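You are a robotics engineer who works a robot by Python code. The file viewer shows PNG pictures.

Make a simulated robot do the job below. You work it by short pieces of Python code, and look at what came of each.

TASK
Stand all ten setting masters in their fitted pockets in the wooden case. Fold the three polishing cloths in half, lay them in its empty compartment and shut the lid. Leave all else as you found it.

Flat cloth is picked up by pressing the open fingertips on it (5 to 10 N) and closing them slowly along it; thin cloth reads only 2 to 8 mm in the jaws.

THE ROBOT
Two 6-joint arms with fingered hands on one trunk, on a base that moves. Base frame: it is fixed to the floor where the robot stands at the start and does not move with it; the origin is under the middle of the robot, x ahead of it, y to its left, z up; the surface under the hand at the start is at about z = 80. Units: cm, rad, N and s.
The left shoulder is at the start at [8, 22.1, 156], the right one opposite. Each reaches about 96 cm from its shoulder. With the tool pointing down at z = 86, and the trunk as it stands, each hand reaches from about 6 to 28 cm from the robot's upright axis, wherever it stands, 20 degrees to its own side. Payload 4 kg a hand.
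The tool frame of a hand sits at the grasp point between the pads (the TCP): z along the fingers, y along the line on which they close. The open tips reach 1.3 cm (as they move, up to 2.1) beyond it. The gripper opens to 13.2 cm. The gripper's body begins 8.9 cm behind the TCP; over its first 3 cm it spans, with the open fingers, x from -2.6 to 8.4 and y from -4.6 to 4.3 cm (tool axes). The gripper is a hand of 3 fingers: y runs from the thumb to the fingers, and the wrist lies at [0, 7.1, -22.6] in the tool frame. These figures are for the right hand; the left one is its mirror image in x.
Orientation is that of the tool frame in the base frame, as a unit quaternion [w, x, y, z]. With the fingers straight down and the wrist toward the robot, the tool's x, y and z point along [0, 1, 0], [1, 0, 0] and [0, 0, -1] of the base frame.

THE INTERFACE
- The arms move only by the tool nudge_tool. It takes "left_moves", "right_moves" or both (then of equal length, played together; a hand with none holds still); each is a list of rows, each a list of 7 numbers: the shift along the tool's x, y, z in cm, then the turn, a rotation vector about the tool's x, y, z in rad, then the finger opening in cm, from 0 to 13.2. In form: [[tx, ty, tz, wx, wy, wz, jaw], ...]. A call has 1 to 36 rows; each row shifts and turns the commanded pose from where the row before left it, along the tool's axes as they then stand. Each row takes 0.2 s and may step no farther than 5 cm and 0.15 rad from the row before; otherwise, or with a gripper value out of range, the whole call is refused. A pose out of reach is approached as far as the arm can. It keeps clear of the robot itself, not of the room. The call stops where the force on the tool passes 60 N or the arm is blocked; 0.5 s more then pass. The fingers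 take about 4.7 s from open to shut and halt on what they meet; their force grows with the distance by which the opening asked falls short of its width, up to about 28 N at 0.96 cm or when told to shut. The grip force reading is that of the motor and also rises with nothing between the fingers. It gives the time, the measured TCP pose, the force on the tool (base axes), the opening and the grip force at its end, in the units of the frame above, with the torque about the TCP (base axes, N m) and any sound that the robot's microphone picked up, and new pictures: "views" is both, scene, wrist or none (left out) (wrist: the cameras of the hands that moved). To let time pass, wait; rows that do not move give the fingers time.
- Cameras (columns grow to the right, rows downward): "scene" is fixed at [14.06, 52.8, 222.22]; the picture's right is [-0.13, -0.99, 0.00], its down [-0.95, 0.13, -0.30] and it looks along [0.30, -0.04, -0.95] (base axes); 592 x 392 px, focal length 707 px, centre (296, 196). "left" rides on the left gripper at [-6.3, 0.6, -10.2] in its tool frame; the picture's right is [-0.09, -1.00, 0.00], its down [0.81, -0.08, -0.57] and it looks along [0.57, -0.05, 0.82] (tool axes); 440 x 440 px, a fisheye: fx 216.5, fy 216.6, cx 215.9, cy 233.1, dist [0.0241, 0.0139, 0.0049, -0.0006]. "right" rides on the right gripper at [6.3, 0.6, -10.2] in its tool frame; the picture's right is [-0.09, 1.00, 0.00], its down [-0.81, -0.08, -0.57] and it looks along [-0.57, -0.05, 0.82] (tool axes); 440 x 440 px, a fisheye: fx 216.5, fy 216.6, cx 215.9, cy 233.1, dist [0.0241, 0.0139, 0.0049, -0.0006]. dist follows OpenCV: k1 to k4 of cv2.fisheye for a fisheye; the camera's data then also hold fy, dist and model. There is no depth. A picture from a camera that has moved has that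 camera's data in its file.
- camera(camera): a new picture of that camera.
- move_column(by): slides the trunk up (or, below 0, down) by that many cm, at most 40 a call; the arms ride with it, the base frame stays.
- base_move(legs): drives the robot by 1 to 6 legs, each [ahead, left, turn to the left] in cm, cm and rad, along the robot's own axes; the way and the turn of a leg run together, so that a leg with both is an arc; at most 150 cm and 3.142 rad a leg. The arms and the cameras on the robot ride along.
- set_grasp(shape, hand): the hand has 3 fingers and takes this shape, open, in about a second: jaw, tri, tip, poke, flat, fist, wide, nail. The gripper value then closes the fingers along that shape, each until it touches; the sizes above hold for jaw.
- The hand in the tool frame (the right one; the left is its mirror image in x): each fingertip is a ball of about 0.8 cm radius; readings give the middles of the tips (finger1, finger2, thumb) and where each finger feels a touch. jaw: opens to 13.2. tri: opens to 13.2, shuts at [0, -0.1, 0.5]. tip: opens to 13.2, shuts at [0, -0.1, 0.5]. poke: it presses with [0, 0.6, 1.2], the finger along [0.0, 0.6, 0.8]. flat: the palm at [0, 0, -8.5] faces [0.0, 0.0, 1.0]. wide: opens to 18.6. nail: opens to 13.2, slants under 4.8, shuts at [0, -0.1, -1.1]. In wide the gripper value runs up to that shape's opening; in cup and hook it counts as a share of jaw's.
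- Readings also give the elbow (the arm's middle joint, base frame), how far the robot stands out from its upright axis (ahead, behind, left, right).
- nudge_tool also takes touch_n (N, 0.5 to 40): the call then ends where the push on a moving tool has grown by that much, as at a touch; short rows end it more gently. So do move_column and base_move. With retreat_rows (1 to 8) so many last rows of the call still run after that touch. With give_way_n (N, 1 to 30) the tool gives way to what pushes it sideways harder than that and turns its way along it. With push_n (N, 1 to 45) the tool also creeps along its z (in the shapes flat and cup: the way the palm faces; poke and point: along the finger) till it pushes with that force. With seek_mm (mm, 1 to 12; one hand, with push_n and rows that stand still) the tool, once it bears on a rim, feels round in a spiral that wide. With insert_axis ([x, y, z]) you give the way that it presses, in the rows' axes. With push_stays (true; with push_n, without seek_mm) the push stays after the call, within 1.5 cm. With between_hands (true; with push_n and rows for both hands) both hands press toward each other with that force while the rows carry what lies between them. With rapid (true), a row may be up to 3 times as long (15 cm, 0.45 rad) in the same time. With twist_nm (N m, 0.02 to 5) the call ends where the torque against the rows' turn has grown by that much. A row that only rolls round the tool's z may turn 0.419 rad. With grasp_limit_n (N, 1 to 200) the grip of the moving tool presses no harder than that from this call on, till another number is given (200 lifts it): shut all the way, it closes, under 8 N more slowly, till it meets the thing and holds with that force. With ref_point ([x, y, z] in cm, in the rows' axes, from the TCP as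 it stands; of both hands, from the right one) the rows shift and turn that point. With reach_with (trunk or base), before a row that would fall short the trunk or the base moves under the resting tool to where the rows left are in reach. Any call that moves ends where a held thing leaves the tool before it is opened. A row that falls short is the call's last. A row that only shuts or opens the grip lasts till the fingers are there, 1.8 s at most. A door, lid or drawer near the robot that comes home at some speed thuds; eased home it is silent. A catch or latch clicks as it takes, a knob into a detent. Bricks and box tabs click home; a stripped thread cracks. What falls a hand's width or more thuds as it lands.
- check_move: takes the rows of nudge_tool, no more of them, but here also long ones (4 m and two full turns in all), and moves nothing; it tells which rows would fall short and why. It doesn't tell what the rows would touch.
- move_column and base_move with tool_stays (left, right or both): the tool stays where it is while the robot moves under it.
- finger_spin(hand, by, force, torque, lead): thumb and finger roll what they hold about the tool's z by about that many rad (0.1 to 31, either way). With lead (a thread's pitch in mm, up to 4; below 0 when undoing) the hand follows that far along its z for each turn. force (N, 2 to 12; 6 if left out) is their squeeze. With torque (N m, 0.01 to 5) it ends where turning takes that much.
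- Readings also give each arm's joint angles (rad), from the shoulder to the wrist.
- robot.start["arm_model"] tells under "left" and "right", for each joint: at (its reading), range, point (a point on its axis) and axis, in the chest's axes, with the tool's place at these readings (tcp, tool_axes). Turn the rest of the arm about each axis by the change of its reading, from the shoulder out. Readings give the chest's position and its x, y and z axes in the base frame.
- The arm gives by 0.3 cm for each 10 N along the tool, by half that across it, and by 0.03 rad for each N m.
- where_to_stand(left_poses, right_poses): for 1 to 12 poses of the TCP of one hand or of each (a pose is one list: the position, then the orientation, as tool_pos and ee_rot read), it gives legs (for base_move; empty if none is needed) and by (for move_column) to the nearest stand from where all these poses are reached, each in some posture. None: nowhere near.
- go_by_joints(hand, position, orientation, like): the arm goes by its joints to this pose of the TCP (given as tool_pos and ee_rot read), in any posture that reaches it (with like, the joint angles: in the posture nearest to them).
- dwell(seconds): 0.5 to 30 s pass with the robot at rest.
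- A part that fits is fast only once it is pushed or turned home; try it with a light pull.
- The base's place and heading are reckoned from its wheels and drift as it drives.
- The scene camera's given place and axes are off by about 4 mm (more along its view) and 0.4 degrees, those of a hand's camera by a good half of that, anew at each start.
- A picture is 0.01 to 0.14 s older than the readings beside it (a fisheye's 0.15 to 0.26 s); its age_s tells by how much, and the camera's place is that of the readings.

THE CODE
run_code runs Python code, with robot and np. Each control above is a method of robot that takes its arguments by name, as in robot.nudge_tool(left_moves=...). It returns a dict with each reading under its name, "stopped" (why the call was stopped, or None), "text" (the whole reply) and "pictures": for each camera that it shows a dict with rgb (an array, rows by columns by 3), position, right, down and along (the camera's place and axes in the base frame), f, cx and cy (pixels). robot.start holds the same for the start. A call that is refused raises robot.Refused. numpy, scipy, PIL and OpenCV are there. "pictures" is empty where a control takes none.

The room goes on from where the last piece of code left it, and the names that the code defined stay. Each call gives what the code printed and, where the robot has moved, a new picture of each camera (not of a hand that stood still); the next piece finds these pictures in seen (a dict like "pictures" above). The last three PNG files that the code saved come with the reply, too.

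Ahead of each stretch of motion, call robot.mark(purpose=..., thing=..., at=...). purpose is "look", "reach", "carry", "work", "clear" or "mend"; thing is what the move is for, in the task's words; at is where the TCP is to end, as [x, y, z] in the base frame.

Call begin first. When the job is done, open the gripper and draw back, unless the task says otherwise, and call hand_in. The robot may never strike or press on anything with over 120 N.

Request:
begin()

```text
The code runs in /workdir/runs/start0.
time_s: 0.0
left_tool_pos: [60.58, 22.14, 98.68]
left_ee_rot: [0.175, 0.685, 0.685, 0.175]
left_wrist_force: [0.0, 0.0, 0.0]
left_ft_torque: [0.0, 0.0, 0.0]
left_finger_gap: 13.2
left_gripper_force: 0.1
left_shape: jaw
left_fingertips: [[-1.14, 7.37, 0.49], [1.24, 7.47, 0.54], [0.04, -7.51, 0.47]]
left_joint angles: [0.0, 0.258, 0.0, 1.463, 0.0, -1.916, 0.0]
left_elbow: [21.2, 22.1, 120.7]
right_tool_pos: [57.74, 2.38, 98.6]
right_ee_rot: [0.0, 0.707, 0.707, -0.001]
right_wrist_force: [0.0, 0.0, 0.0]
right_ft_torque: [0.0, 0.0, 0.0]
right_finger_gap: 13.2
right_gripper_force: 0.1
right_shape: jaw
right_fingertips: [[1.19, 7.39, 0.52], [-1.19, 7.44, 0.53], [0.03, -7.5, 0.37]]
right_joint angles: [-0.408, 0.763, 0.0, 0.62, 0.286, -2.019, 0.447]
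right_elbow: [34.3, -10.7, 131.5]
trunk travel left (down, up): [-81.3, 2.7]
robot x, y, heading: [-0.07, 0.32, -0.003]
stands out: [71.0, 29.0, 29.0, 31.0]
chest position: [0.48, 0.11, 156.02]
chest axes: [[1.0, 0.0, -0.0031], [0.0, 1.0, -0.0007], [0.0031, 0.0007, 1.0]]
at 0 s; pictures: scene, right, left
```

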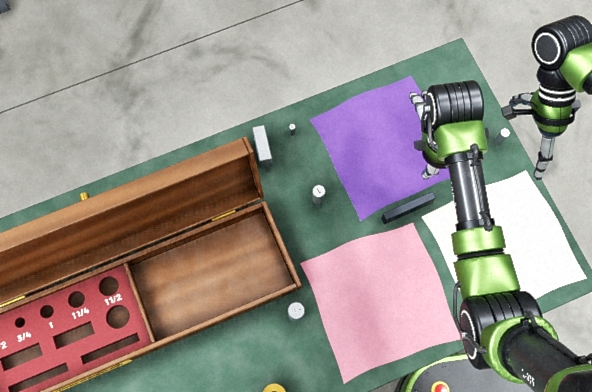

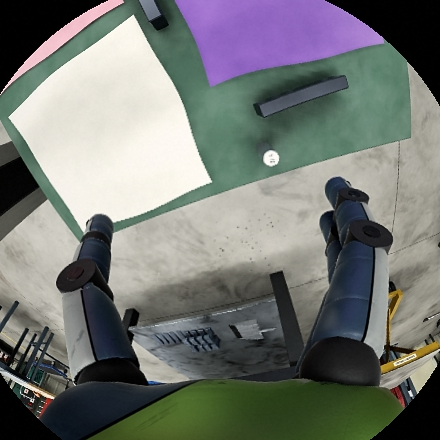

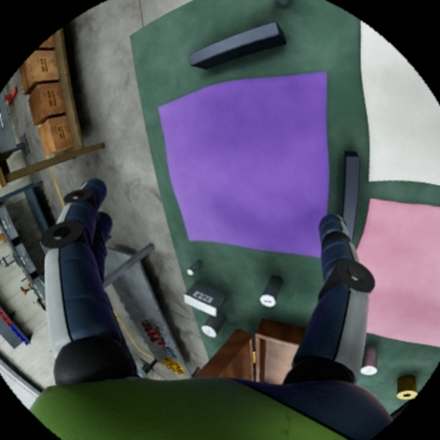

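```python
import numpy as np, cv2, json
from PIL import Image
S=robot.start
for k,v in S.items():
    if k not in('pictures',): print(k, v)
for k,p in S['pictures'].items():
    print(k,{a:b for a,b in p.items() if a!='rgb'})
def save(img,name,s=3,crop=None):
    if crop: img=img[crop[1]:crop[3],crop[0]:crop[2]]
    Image.fromarray(cv2.resize(img,None,fx=s,fy=s,interpolation=cv2.INTER_CUBIC)).save(name)
save(S['pictures']['scene']['rgb'],'a.png',3)
save(S['pictures']['left']['rgb'],'b.png',3)
save(S['pictures']['right']['rgb'],'c.png',3)
```

```text
stopped None
text time_s: 0.0
left_tool_pos: [60.58, 22.14, 98.68]
left_ee_rot: [0.175, 0.685, 0.685, 0.175]
left_wrist_force: [0.0, 0.0, 0.0]
left_ft_torque: [0.0, 0.0, 0.0]
left_finger_gap: 13.2
left_gripper_force: 0.1
left_shape: jaw
left_fingertips: [[-1.14, 7.37, 0.49], [1.24, 7.47, 0.54], [0.04, -7.51, 0.47]]
left_joint angles: [0.0, 0.258, 0.0, 1.463, 0.0, -1.916, 0.0]
left_elbow: [21.2, 22.1, 120.7]
right_tool_pos: [57.74, 2.38, 98.6]
right_ee_rot: [0.0, 0.707, 0.707, -0.001]
right_wrist_force: [0.0, 0.0, 0.0]
right_ft_torque: [0.0, 0.0, 0.0]
right_finger_gap: 13.2
right_gripper_force: 0.1
right_shape: jaw
right_fingertips: [[1.19, 7.39, 0.52], [-1.19, 7.44, 0.53], [0.03, -7.5, 0.37]]
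right_joint angles: [-0.408, 0.763, 0.0, 0.62, 0.286, -2.019, 0.447]
right_elbow: [34.3, -10.7, 131.5]
trunk travel left (down, up): [-81.3, 2.7]
robot x, y, heading: [-0.07, 0.32, -0.003]
stands out: [71.0, 29.0, 29.0, 31.0]
chest position: [0.48, 0.11, 156.02]
chest axes: [[1.0, 0.0, -0.0031], [0.0, 1.0, -0.0007], [0.0031, 0.0007, 1.0]]
time_s 0.0
left_tool_pos [60.58, 22.14, 98.68]
left_ee_rot [0.175, 0.685, 0.685, 0.175]
left_wrist_force [0.0, 0.0, 0.0]
left_ft_torque [0.0, 0.0, 0.0]
left_finger_gap 13.2
left_gripper_force 0.1
left_shape jaw
left_fingertips [[-1.14, 7.37, 0.49], [1.24, 7.47, 0.54], [0.04, -7.51, 0.47]]
left_joint angles [0.0, 0.258, 0.0, 1.463, 0.0, -1.916, 0.0]
left_elbow [21.2, 22.1, 120.7]
right_tool_pos [57.74, 2.38, 98.6]
right_ee_rot [0.0, 0.707, 0.707, -0.001]
right_wrist_force [0.0, 0.0, 0.0]
right_ft_torque [0.0, 0.0, 0.0]
right_finger_gap 13.2
right_gripper_force 0.1
right_shape jaw
right_fingertips [[1.19, 7.39, 0.52], [-1.19, 7.44, 0.53], [0.03, -7.5, 0.37]]
right_joint angles [-0.408, 0.763, 0.0, 0.62, 0.286, -2.019, 0.447]
right_elbow [34.3, -10.7, 131.5]
trunk travel left (down, up) [-81.3, 2.7]
robot x, y, heading [-0.07, 0.32, -0.003]
stands out [71.0, 29.0, 29.0, 31.0]
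chest position [0.48, 0.11, 156.02]
chest axes [[1.0, 0.0, -0.0031], [0.0, 1.0, -0.0007], [0.0031, 0.0007, 1.0]]
arm_model {'left': {'at': [-0.00017, 0.25831, 0.0, 1.46189, 0.0, -1.9169, -0.00017], 'range': [[-1.8675, 1.8675], [-1.15192, 2.16421], [0.0, 0.0], [0.03491, 2.56563], [-2.86234, 2.86234], [-2.00713, 2.00713], [-3.00197, 3.00197]], 'point': [[7.49, 21.96, 10.41], [7.52, 21.97, 0.05], [10.43, 21.98, -10.82], [20.88, 21.99, -35.19], [32.27, 21.99, -37.28], [55.26, 21.98, -33.75], [53.91, 21.99, -40.62]], 'axis': [[-0.0031, -0.0007, 1.0], [-0.0002, -1.0, -0.0007], [0.0, 0.0, 0.0], [-0.0002, -1.0, -0.0007], [-0.9884, 0.0003, -0.1518], [-0.0002, -1.0, -0.0007], [0.1924, -0.0008, 0.9813]], 'slides': [False, False, False, False, False, False, False], 'tcp': [59.97, 22.0, -56.92], 'tool_axes': [[0.0003, 1.0, 0.0007], [0.8754, -0.0006, 0.4834], [0.4834, 0.0005, -0.8754]]}, 'right': {'at': [-0.40788, 0.76201, 0.0, 0.61977, 0.28606, -2.02022, 0.44733], 'range': [[-1.8675, 1.8675], [-1.15192, 2.16421], [0.0, 0.0], [0.03491, 2.56563], [-2.86234, 2.86234], [-2.00713, 2.00713], [-3.00197, 3.00197]], 'point': [[7.49, -22.2, 10.38], [7.52, -22.2, 0.02], [14.68, -19.11, -8.09], [33.88, -10.82, -24.4], [43.11, -6.83, -30.15], [64.09, 2.23, -34.45], [59.62, 2.23, -39.83]], 'axis': [[0.0031, 0.0007, -1.0], [0.3967, -0.918, 0.0006], [0.0, 0.0, 0.0], [0.3967, -0.918, 0.0006], [0.9022, 0.3898, -0.1848], [0.3327, -0.9015, -0.2768], [-0.6392, 0.0003, -0.7691]], 'slides': [False, False, False, False, False, False, False], 'tcp': [57.13, 2.24, -57.04], 'tool_axes': [[0.0, 1.0, 0.0004], [1.0, 0.0, 0.0047], [0.0047, 0.0004, -1.0]]}}
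scene {'position': array([ 14.06,  52.8 , 222.22]), 'right': array([-0.1335, -0.9911,  0.    ]), 'down': array([-0.946 ,  0.1274, -0.2981]), 'along': array([ 0.2955, -0.0398, -0.9545]), 'f': 707.3, 'cx': 296.0, 'cy': 196.0, 'age_s': 0.068}
right {'position': array([ 58.26,   8.75, 108.74]), 'right': array([ 9.957e-01, -9.270e-02, -1.000e-04]), 'down': array([-0.0757, -0.8131,  0.5772]), 'along': array([-0.0535, -0.5746, -0.8167]), 'f': 216.5, 'cx': 215.9, 'cy': 233.1, 'fy': 216.6, 'dist': array([ 0.0241,  0.0139,  0.0049, -0.0006]), 'model': 'fisheye', 'age_s': 0.189}
left {'position': array([ 56.13,  15.8 , 107.94]), 'right': array([-0.8741, -0.0933, -0.4767]), 'down': array([-0.3417,  0.8156,  0.4669]), 'along': array([ 0.3453,  0.571 , -0.7449]), 'f': 216.5, 'cx': 215.9, 'cy': 233.1, 'fy': 216.6, 'dist': array([ 0.0241,  0.0139,  0.0049, -0.0006]), 'model': 'fisheye', 'age_s': 0.193}
at 0 s; pictures: a.png, b.png, c.png
```

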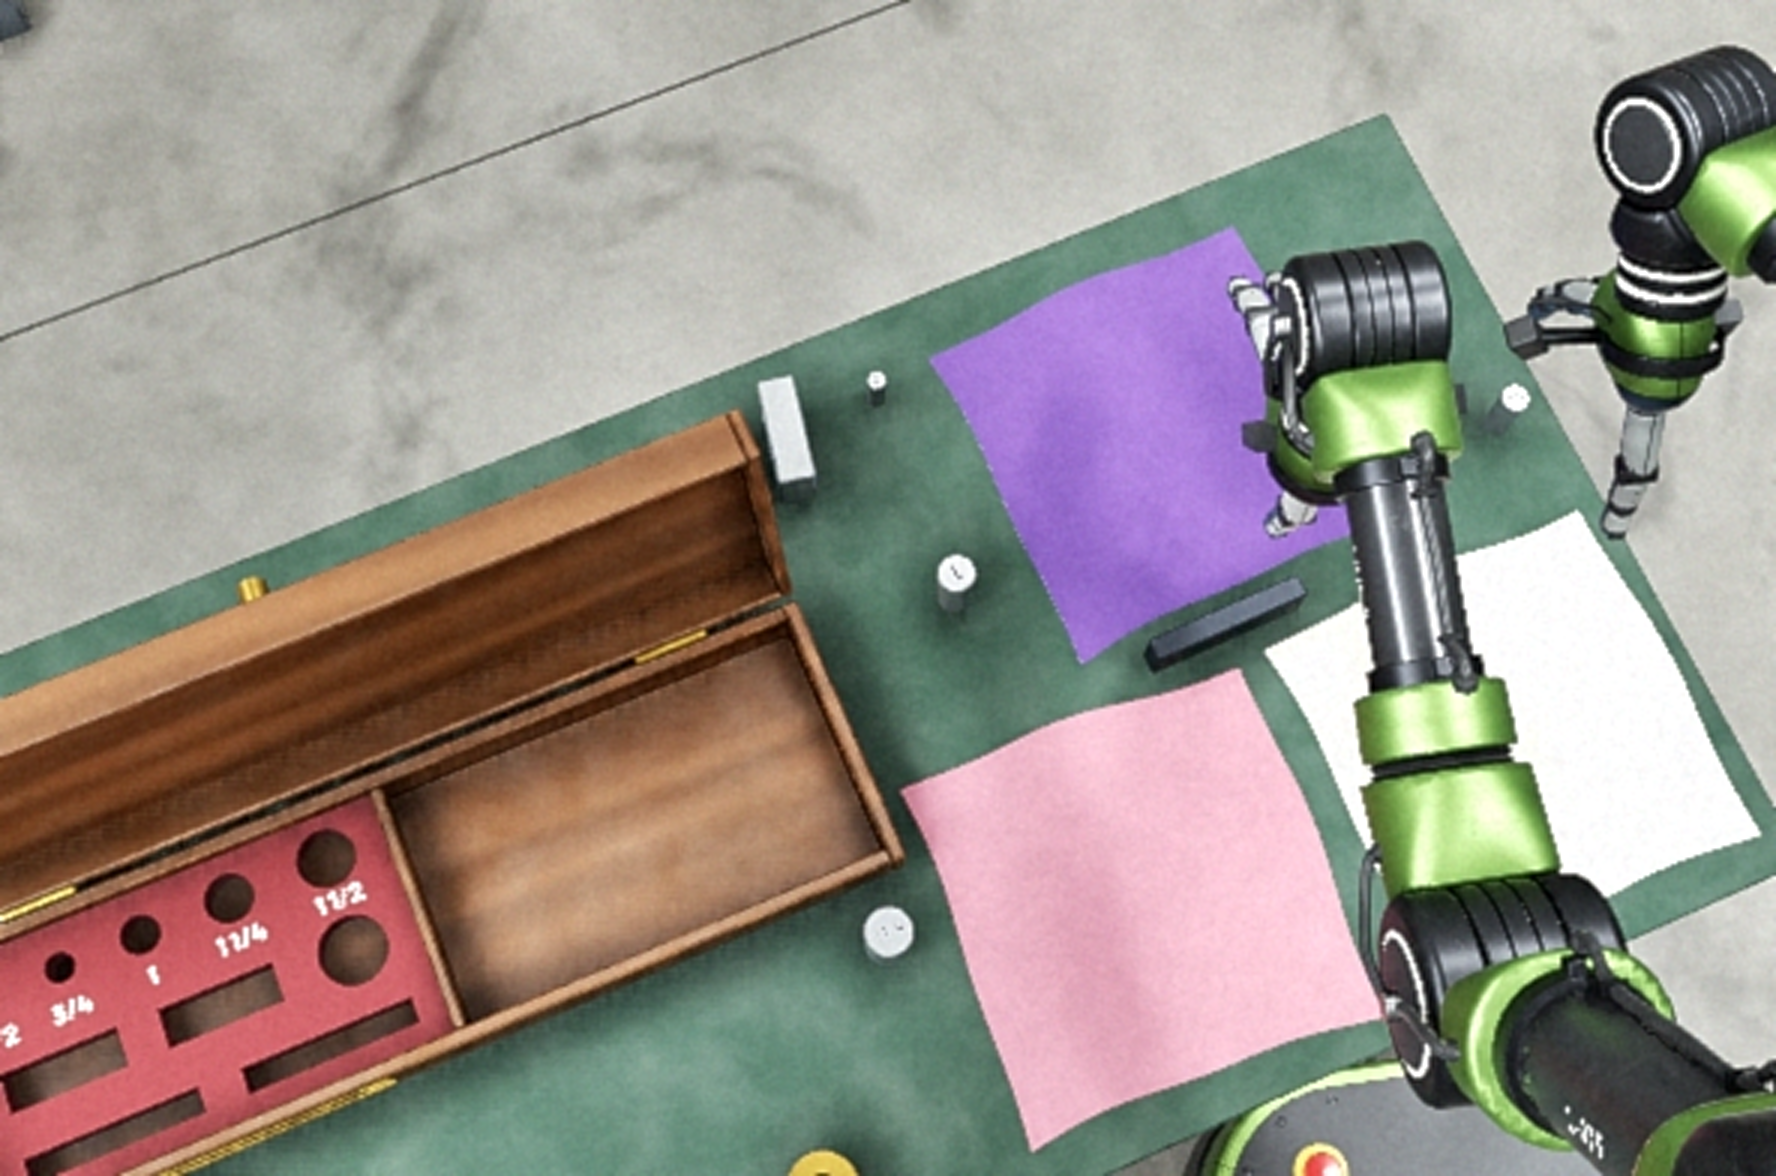

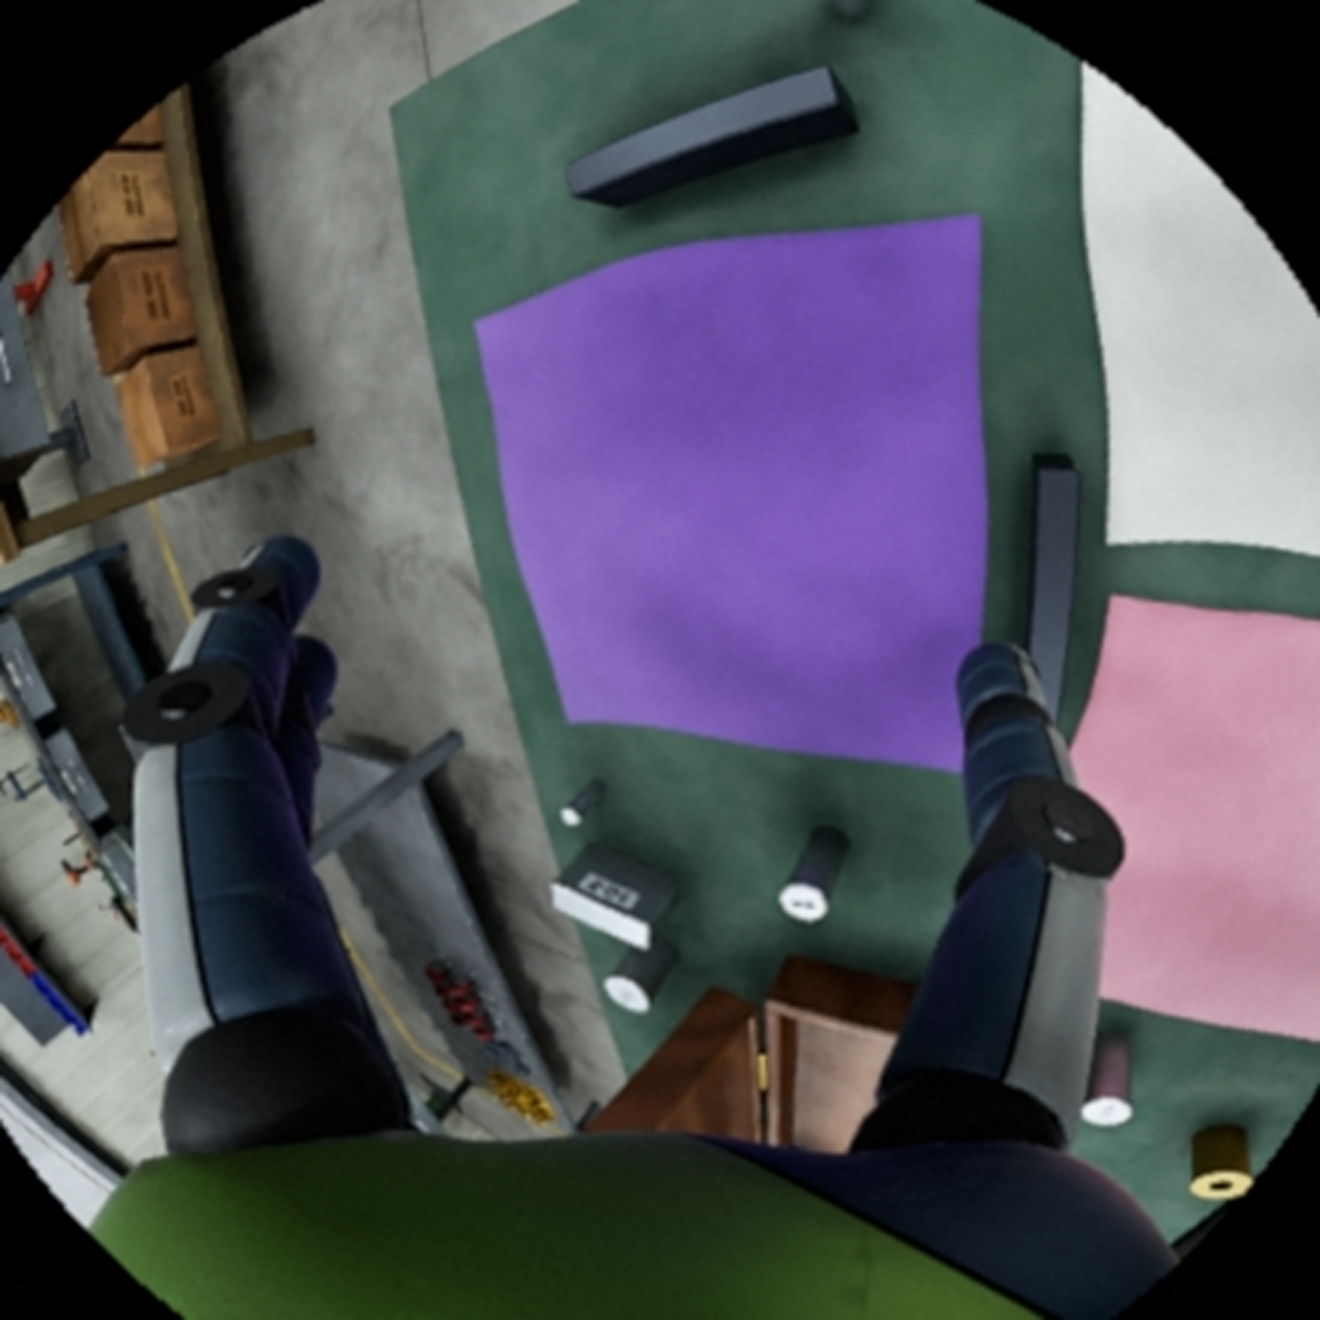

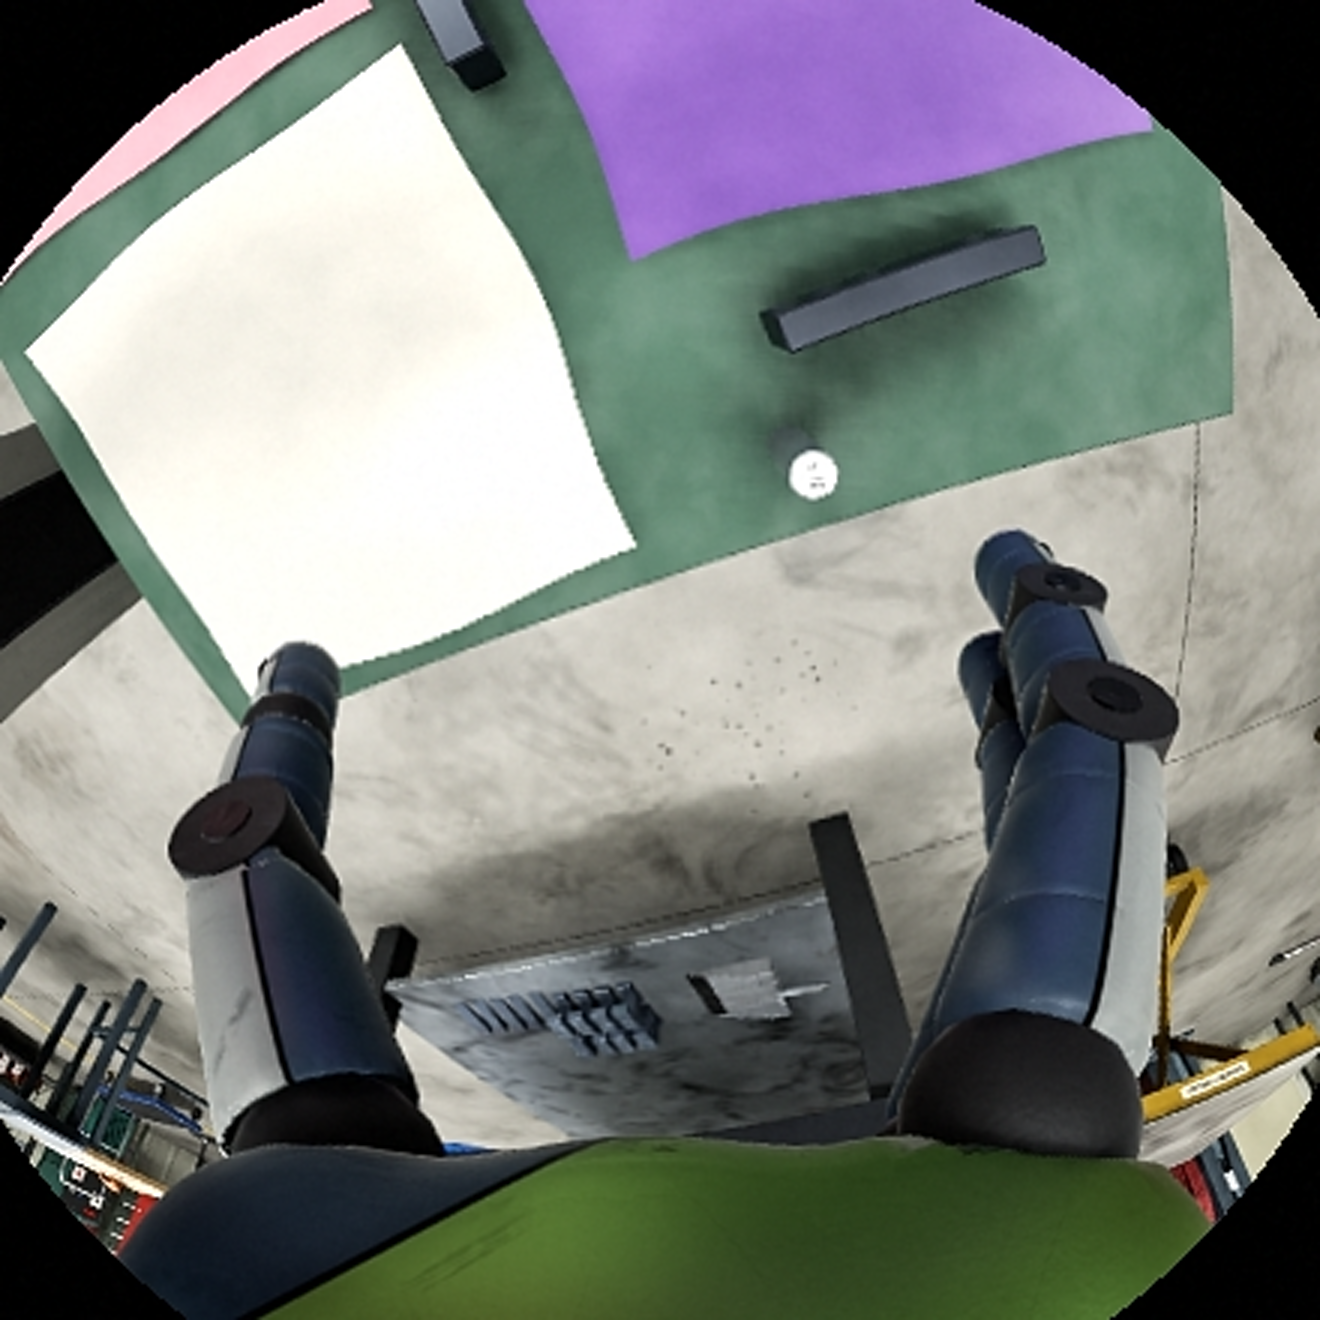

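```python
from scipy.spatial.transform import Rotation as Rot
def proj(c,P):
    P=np.atleast_2d(np.array(P,float)); d=P-np.array(c['position'])
    x=d@np.array(c['right']); y=d@np.array(c['down']); z=d@np.array(c['along'])
    if c.get('model')=='fisheye':
        r=np.hypot(x,y); th=np.arctan2(r,z); k=c['dist']
        td=th*(1+k[0]*th**2+k[1]*th**4+k[2]*th**6+k[3]*th**8)
        s=td/np.maximum(r,1e-9)
        return np.stack([c['f']*x*s+c['cx'],c['fy']*y*s+c['cy']],-1)
    return np.stack([c['f']*x/z+c['cx'],c['f']*y/z+c['cy']],-1)
def ray(c,u,v):
    if c.get('model')=='fisheye':
        a=(u-c['cx'])/c['f']; b=(v-c['cy'])/c['fy']; td=np.hypot(a,b); k=c['dist']; th=td
        for i in range(30):
            f=th*(1+k[0]*th**2+k[1]*th**4+k[2]*th**6+k[3]*th**8)-td
            df=1+3*k[0]*th**2+5*k[1]*th**4+7*k[2]*th**6+9*k[3]*th**8
            th-=f/df
        s=np.sin(th)/max(td,1e-9); d=np.array([a*s,b*s,np.cos(th)])
    else: d=np.array([(u-c['cx'])/c['f'],(v-c['cy'])/c['f'],1.])
    d=d[0]*np.array(c['right'])+d[1]*np.array(c['down'])+d[2]*np.array(c['along'])
    return d/np.linalg.norm(d)
def back(c,u,v,z):
    d=ray(c,u,v); p=np.array(c['position']); return p+d*(z-p[2])/d[2]
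def tri(obs):
    A=np.zeros((3,3)); b=np.zeros(3)
    for c,u,v in obs:
        d=ray(c,u,v); M=np.eye(3)-np.outer(d,d); A+=M; b+=M@np.array(c['position'])
    P=np.linalg.solve(A,b)
    res=[np.linalg.norm(np.cross(P-np.array(c['position']),ray(c,u,v))) for c,u,v in obs]
    return P.round(2),np.round(res,2)
def up(u,s=3,o=0): return (u+0.5)/s-0.5+o
P0=S['pictures']; sc=P0['scene']; l0=P0['left']; r0=P0['right']
def T(*o): return tri([(c,up(u),up(v)) for c,u,v in o])
print('table corner',T((sc,1386,114),(l0,390,108),(r0,1232,412)))
print('purple far right',T((sc,1232,227),(l0,474,322),(r0,1153,127)))
print('purple far left',T((sc,930,358),(l0,568,722)))
print('purple near right',T((l0,980,213),(r0,632,260)))
print('white',T((sc,1266,651),(l0,1107,546),(r0,402,44)))
print('white2',T((sc,1579,511),(r0,637,545)))
print('pink',T((sc,1240,669),(l0,1112,595),(r0,372,8)))
print('cyl 3/4',T((sc,1516,398),(r0,814,474)))
print('cyl 1/2',T((sc,876,381),(l0,571,815)))
print('cyl 1',T((sc,957,573),(l0,804,902)))
print('cyl 1.25',T((sc,888,932),(l0,1107,1110)))
print('brass',T((sc,823,1180),(l0,1221,1185)))
print('block',T((sc,760,381),(l0,556,906)),T((sc,793,376),(l0,553,885)),T((sc,816,478),(l0,649,925)),T((sc,781,484),(l0,648,947)))
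```

```text
table corner (array([90.92,  4.16, 78.7 ]), array([0.11, 0.25, 0.19]))
purple far right (array([82.64, 17.78, 79.35]), array([0.22, 0.23, 0.32]))
purple far left (array([75.06, 41.59, 79.66]), array([0.2, 0.2]))
purple near right (array([57.75, 10.3 , 80.7 ]), array([0.01, 0.01]))
white (array([49.78, 21.35, 80.34]), array([0.31, 0.11, 0.23]))
white2 (array([56.76, -1.8 , 81.78]), array([0.01, 0.01]))
pink (array([48.75, 23.32, 80.24]), array([0.35, 0.13, 0.22]))
cyl 3/4 (array([63.1 ,  3.08, 88.65]), array([0.19, 0.19]))
cyl 1/2 (array([72.4 , 45.88, 83.06]), array([0.16, 0.16]))
cyl 1 (array([56.84, 42.29, 84.86]), array([0.25, 0.25]))
cyl 1.25 (array([33.37, 50.07, 84.94]), array([0.28, 0.28]))
brass (array([18.61, 56.07, 84.12]), array([0.37, 0.37]))
block (array([72.66, 54.03, 84.69]), array([0.29, 0.29])) (array([72.8 , 51.68, 84.71]), array([0.22, 0.22])) (array([65.26, 50.99, 84.45]), array([0.09, 0.09])) (array([65.1 , 53.44, 84.49]), array([0.12, 0.12]))
at 0 s; pictures: none, as the robot has not moved
```

```python
for n,(u,v) in dict(corner=(1386,114),farL=(0,655),rightedge=(1776,810),near1=(1776,878),near2=(1105,1176),near3=(1630,935)).items():
    print(n,back(sc,up(u),up(v),80).round(2))
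for n,(u,v) in dict(FR=(903,862),BR=(793,603),Fdiv=(462,1030),Bdiv=(376,792),FL=(150,1176),BL=(0,940)).items():
    print(n,back(sc,up(u),up(v),86).round(2))
def ortho(c,z,xr,yr,ppc=10,ang=0.,grid=5):
    # table frame: a = ahead(depth), b = left
    A=np.arange(xr[1],xr[0],-1/ppc); B=np.arange(yr[1],yr[0],-1/ppc)
    aa,bb=np.meshgrid(A,B,indexing='ij'); ca,sa=np.cos(ang),np.sin(ang)
    P=np.stack([aa*ca-bb*sa,aa*sa+bb*ca,np.full_like(aa,z)],-1).reshape(-1,3)
    uv=proj(c,P).astype(np.float32).reshape(len(A),len(B),2)
    im=cv2.remap(c['rgb'],uv[...,0],uv[...,1],cv2.INTER_CUBIC).copy()
    if grid:
        ov=im.copy()
        for a in np.arange(np.ceil(xr[0]/grid)*grid,xr[1],grid):
            r=int(round((xr[1]-a)*ppc)); cv2.line(ov,(0,r),(im.shape[1],r),(255,255,0),1)
        for b in np.arange(np.ceil(yr[0]/grid)*grid,yr[1],grid):
            r=int(round((yr[1]-b)*ppc)); cv2.line(ov,(r,0),(r,im.shape[0]),(255,255,0),1)
        im=cv2.addWeighted(im,0.72,ov,0.28,0)
        for a in np.arange(np.ceil(xr[0]/grid)*grid,xr[1],grid):
            r=int(round((xr[1]-a)*ppc)); cv2.putText(im,'%g'%a,(2,r-2),0,0.45,(0,255,255),1)
        for b in np.arange(np.ceil(yr[0]/grid)*grid,yr[1],grid):
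            r=int(round((yr[1]-b)*ppc)); cv2.putText(im,'%g'%b,(r+2,12),0,0.45,(0,255,255),1)
    return im
a=back(sc,up(1386),up(114),80); b=back(sc,up(0),up(655),80); d=b-a; ANG=np.arctan2(d[1],d[0])-np.pi/2; print(ANG,np.degrees(ANG))
Image.fromarray(ortho(sc,80,(10,95),(-40,100),11,ANG)).save('a.png')
```

```text
corner [90.31  4.67 80.  ]
farL [ 61.58 108.79  80.  ]
rightedge [ 34.43 -10.81  80.  ]
near1 [29.9  -9.62 80.  ]
near2 [16.83 38.34 80.  ]
near3 [27.48  1.03 80.  ]
FR [37.78 48.69 86.  ]
BR [56.12 53.64 86.  ]
Fdiv [30.91 77.74 86.  ]
Bdiv [46.94 82.18 86.  ]
FL [24.61 97.54 86.  ]
BL [ 40.51 106.61  86.  ]
0.26929954162557546 15.429727159953107
at 0 s; pictures: a.png
```

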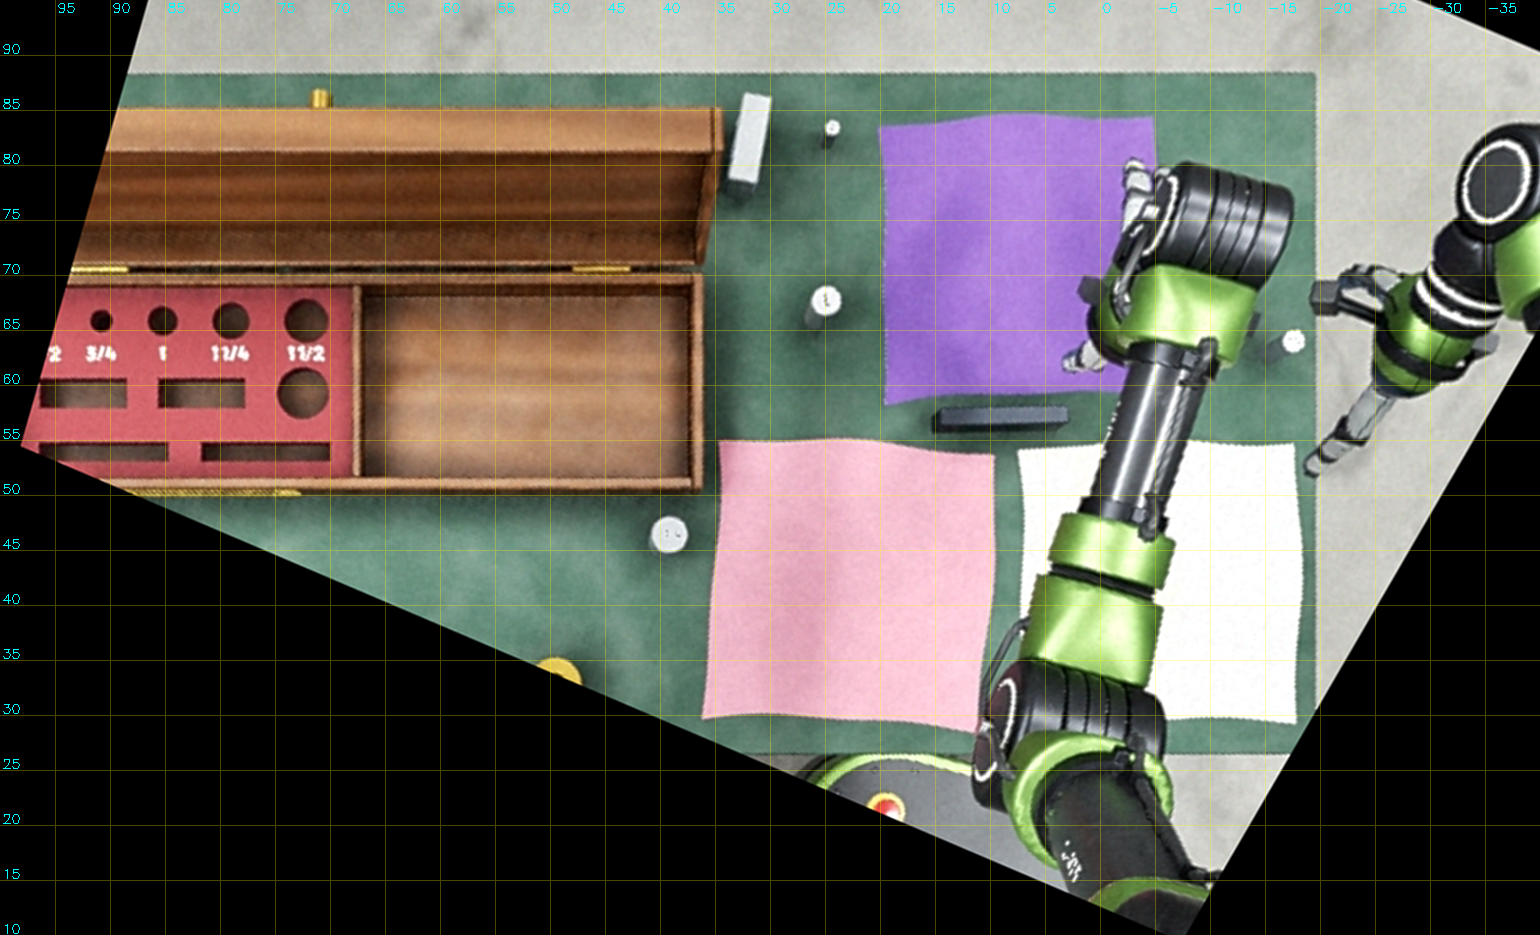

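```python
AM=S['arm_model']
def q2R(q): return Rot.from_quat([q[1],q[2],q[3],q[0]]).as_matrix()
def R2q(R):
    q=Rot.from_matrix(R).as_quat(); return [float(q[3]),float(q[0]),float(q[1]),float(q[2])]
def Rz(t): return Rot.from_rotvec([0,0,t]).as_matrix()
def rv(v): return Rot.from_rotvec(v).as_matrix()
def fk_chest(h,q):
    m=AM[h]; p=np.array(m['tcp'],float); R=np.array(m['tool_axes'],float).T
    pts=[np.array(x,float) for x in m['point']]
    for j in range(6,-1,-1):
        ax=np.array(m['axis'][j],float)
        if np.linalg.norm(ax)<.5: continue
        Q=rv(ax/np.linalg.norm(ax)*(q[j]-m['at'][j])); o=np.array(m['point'][j],float)
        p=o+Q@(p-o); R=Q@R
        for k in range(j+1,7): pts[k]=o+Q@(pts[k]-o)
    return p,R,pts
for h in('left','right'):
    p,R,pts=fk_chest(h,[0]*7); print(h,p.round(2)); print(R.round(3)); print(np.round(pts,2))
    p,R,pts=fk_chest(h,AM[h]['at']); print('wrist in tool',(R.T@(pts[5]-p)).round(2),'j7 axis in tool',(R.T@np.array(AM[h]['axis'][6])).round(3))
r=robot.check_move(left_moves=[[0,0,0,0,0,0,13.2]]); print(r)
```

```text
left [ 16.89  22.04 -93.45]
[[-0.     0.764  0.645]
 [ 1.    -0.     0.001]
 [ 0.001  0.645 -0.764]]
[[ 7.490e+00  2.196e+01  1.041e+01]
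 [ 7.520e+00  2.197e+01  5.000e-02]
 [ 7.560e+00  2.198e+01 -1.120e+01]
 [ 1.143e+01  2.199e+01 -3.743e+01]
 [ 7.670e+00  2.200e+01 -4.839e+01]
 [ 7.740e+00  2.202e+01 -7.164e+01]
 [ 7.760e+00  2.203e+01 -7.865e+01]]
wrist in tool [-1.000e-02  7.080e+00 -2.256e+01] j7 axis in tool [-0.     0.643 -0.766]
right [ 16.9  -22.13 -93.47]
[[ 0.     0.764  0.645]
 [ 1.    -0.     0.   ]
 [ 0.001  0.645 -0.764]]
[[ 7.490e+00 -2.220e+01  1.038e+01]
 [ 7.520e+00 -2.220e+01  2.000e-02]
 [ 7.560e+00 -2.219e+01 -1.123e+01]
 [ 1.143e+01 -2.217e+01 -3.747e+01]
 [ 7.670e+00 -2.216e+01 -4.843e+01]
 [ 7.740e+00 -2.214e+01 -7.168e+01]
 [ 7.760e+00 -2.214e+01 -7.867e+01]]
wrist in tool [ -0.     7.07 -22.56] j7 axis in tool [-0.    -0.643  0.766]
{'stopped': None, 'text': 'every row is in reach\nleft fingertips at the last pose, as now bent (base frame): [[67.2, 20.9, 101.9], [67.2, 23.3, 101.9], [54.1, 22.1, 94.8]]', 'every row is in reach': '', 'left fingertips at the last pose, as now bent (base frame)': [[67.2, 20.9, 101.9], [67.2, 23.3, 101.9], [54.1, 22.1, 94.8]], 'pictures': {}}
at 0 s; pictures: scene
```

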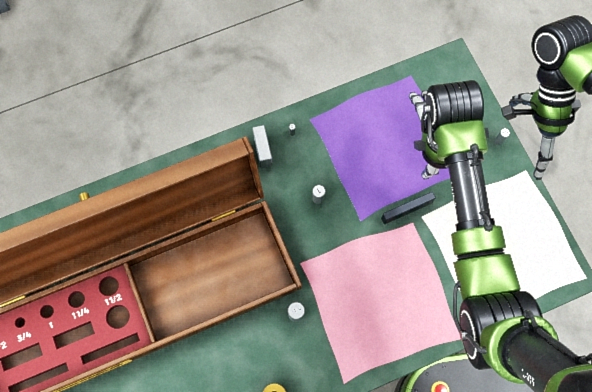

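```python
def shot(name,n=6):
    ims=[]
    for i in range(n):
        r=robot.camera(camera=name); c=r['pictures'][name]; ims.append(c['rgb'].astype(np.float32))
    c=dict(c); c['f32']=np.mean(ims,0); c['rgb']=np.clip(c['f32']+.5,0,255).astype(np.uint8); return c
sc=shot('scene',12); l0=shot('left',8); r0=shot('right',8)
print(robot.camera(camera='left')['text'])
save(sc['rgb'],'a.png',9,(0,240,170,392))
save(l0['rgb'],'b.png',6,(160,240,440,420))
save(sc['rgb'],'c.png',8,(230,100,440,240))
```

```text
taken
at 0 s; pictures: a.png, b.png, c.png
```

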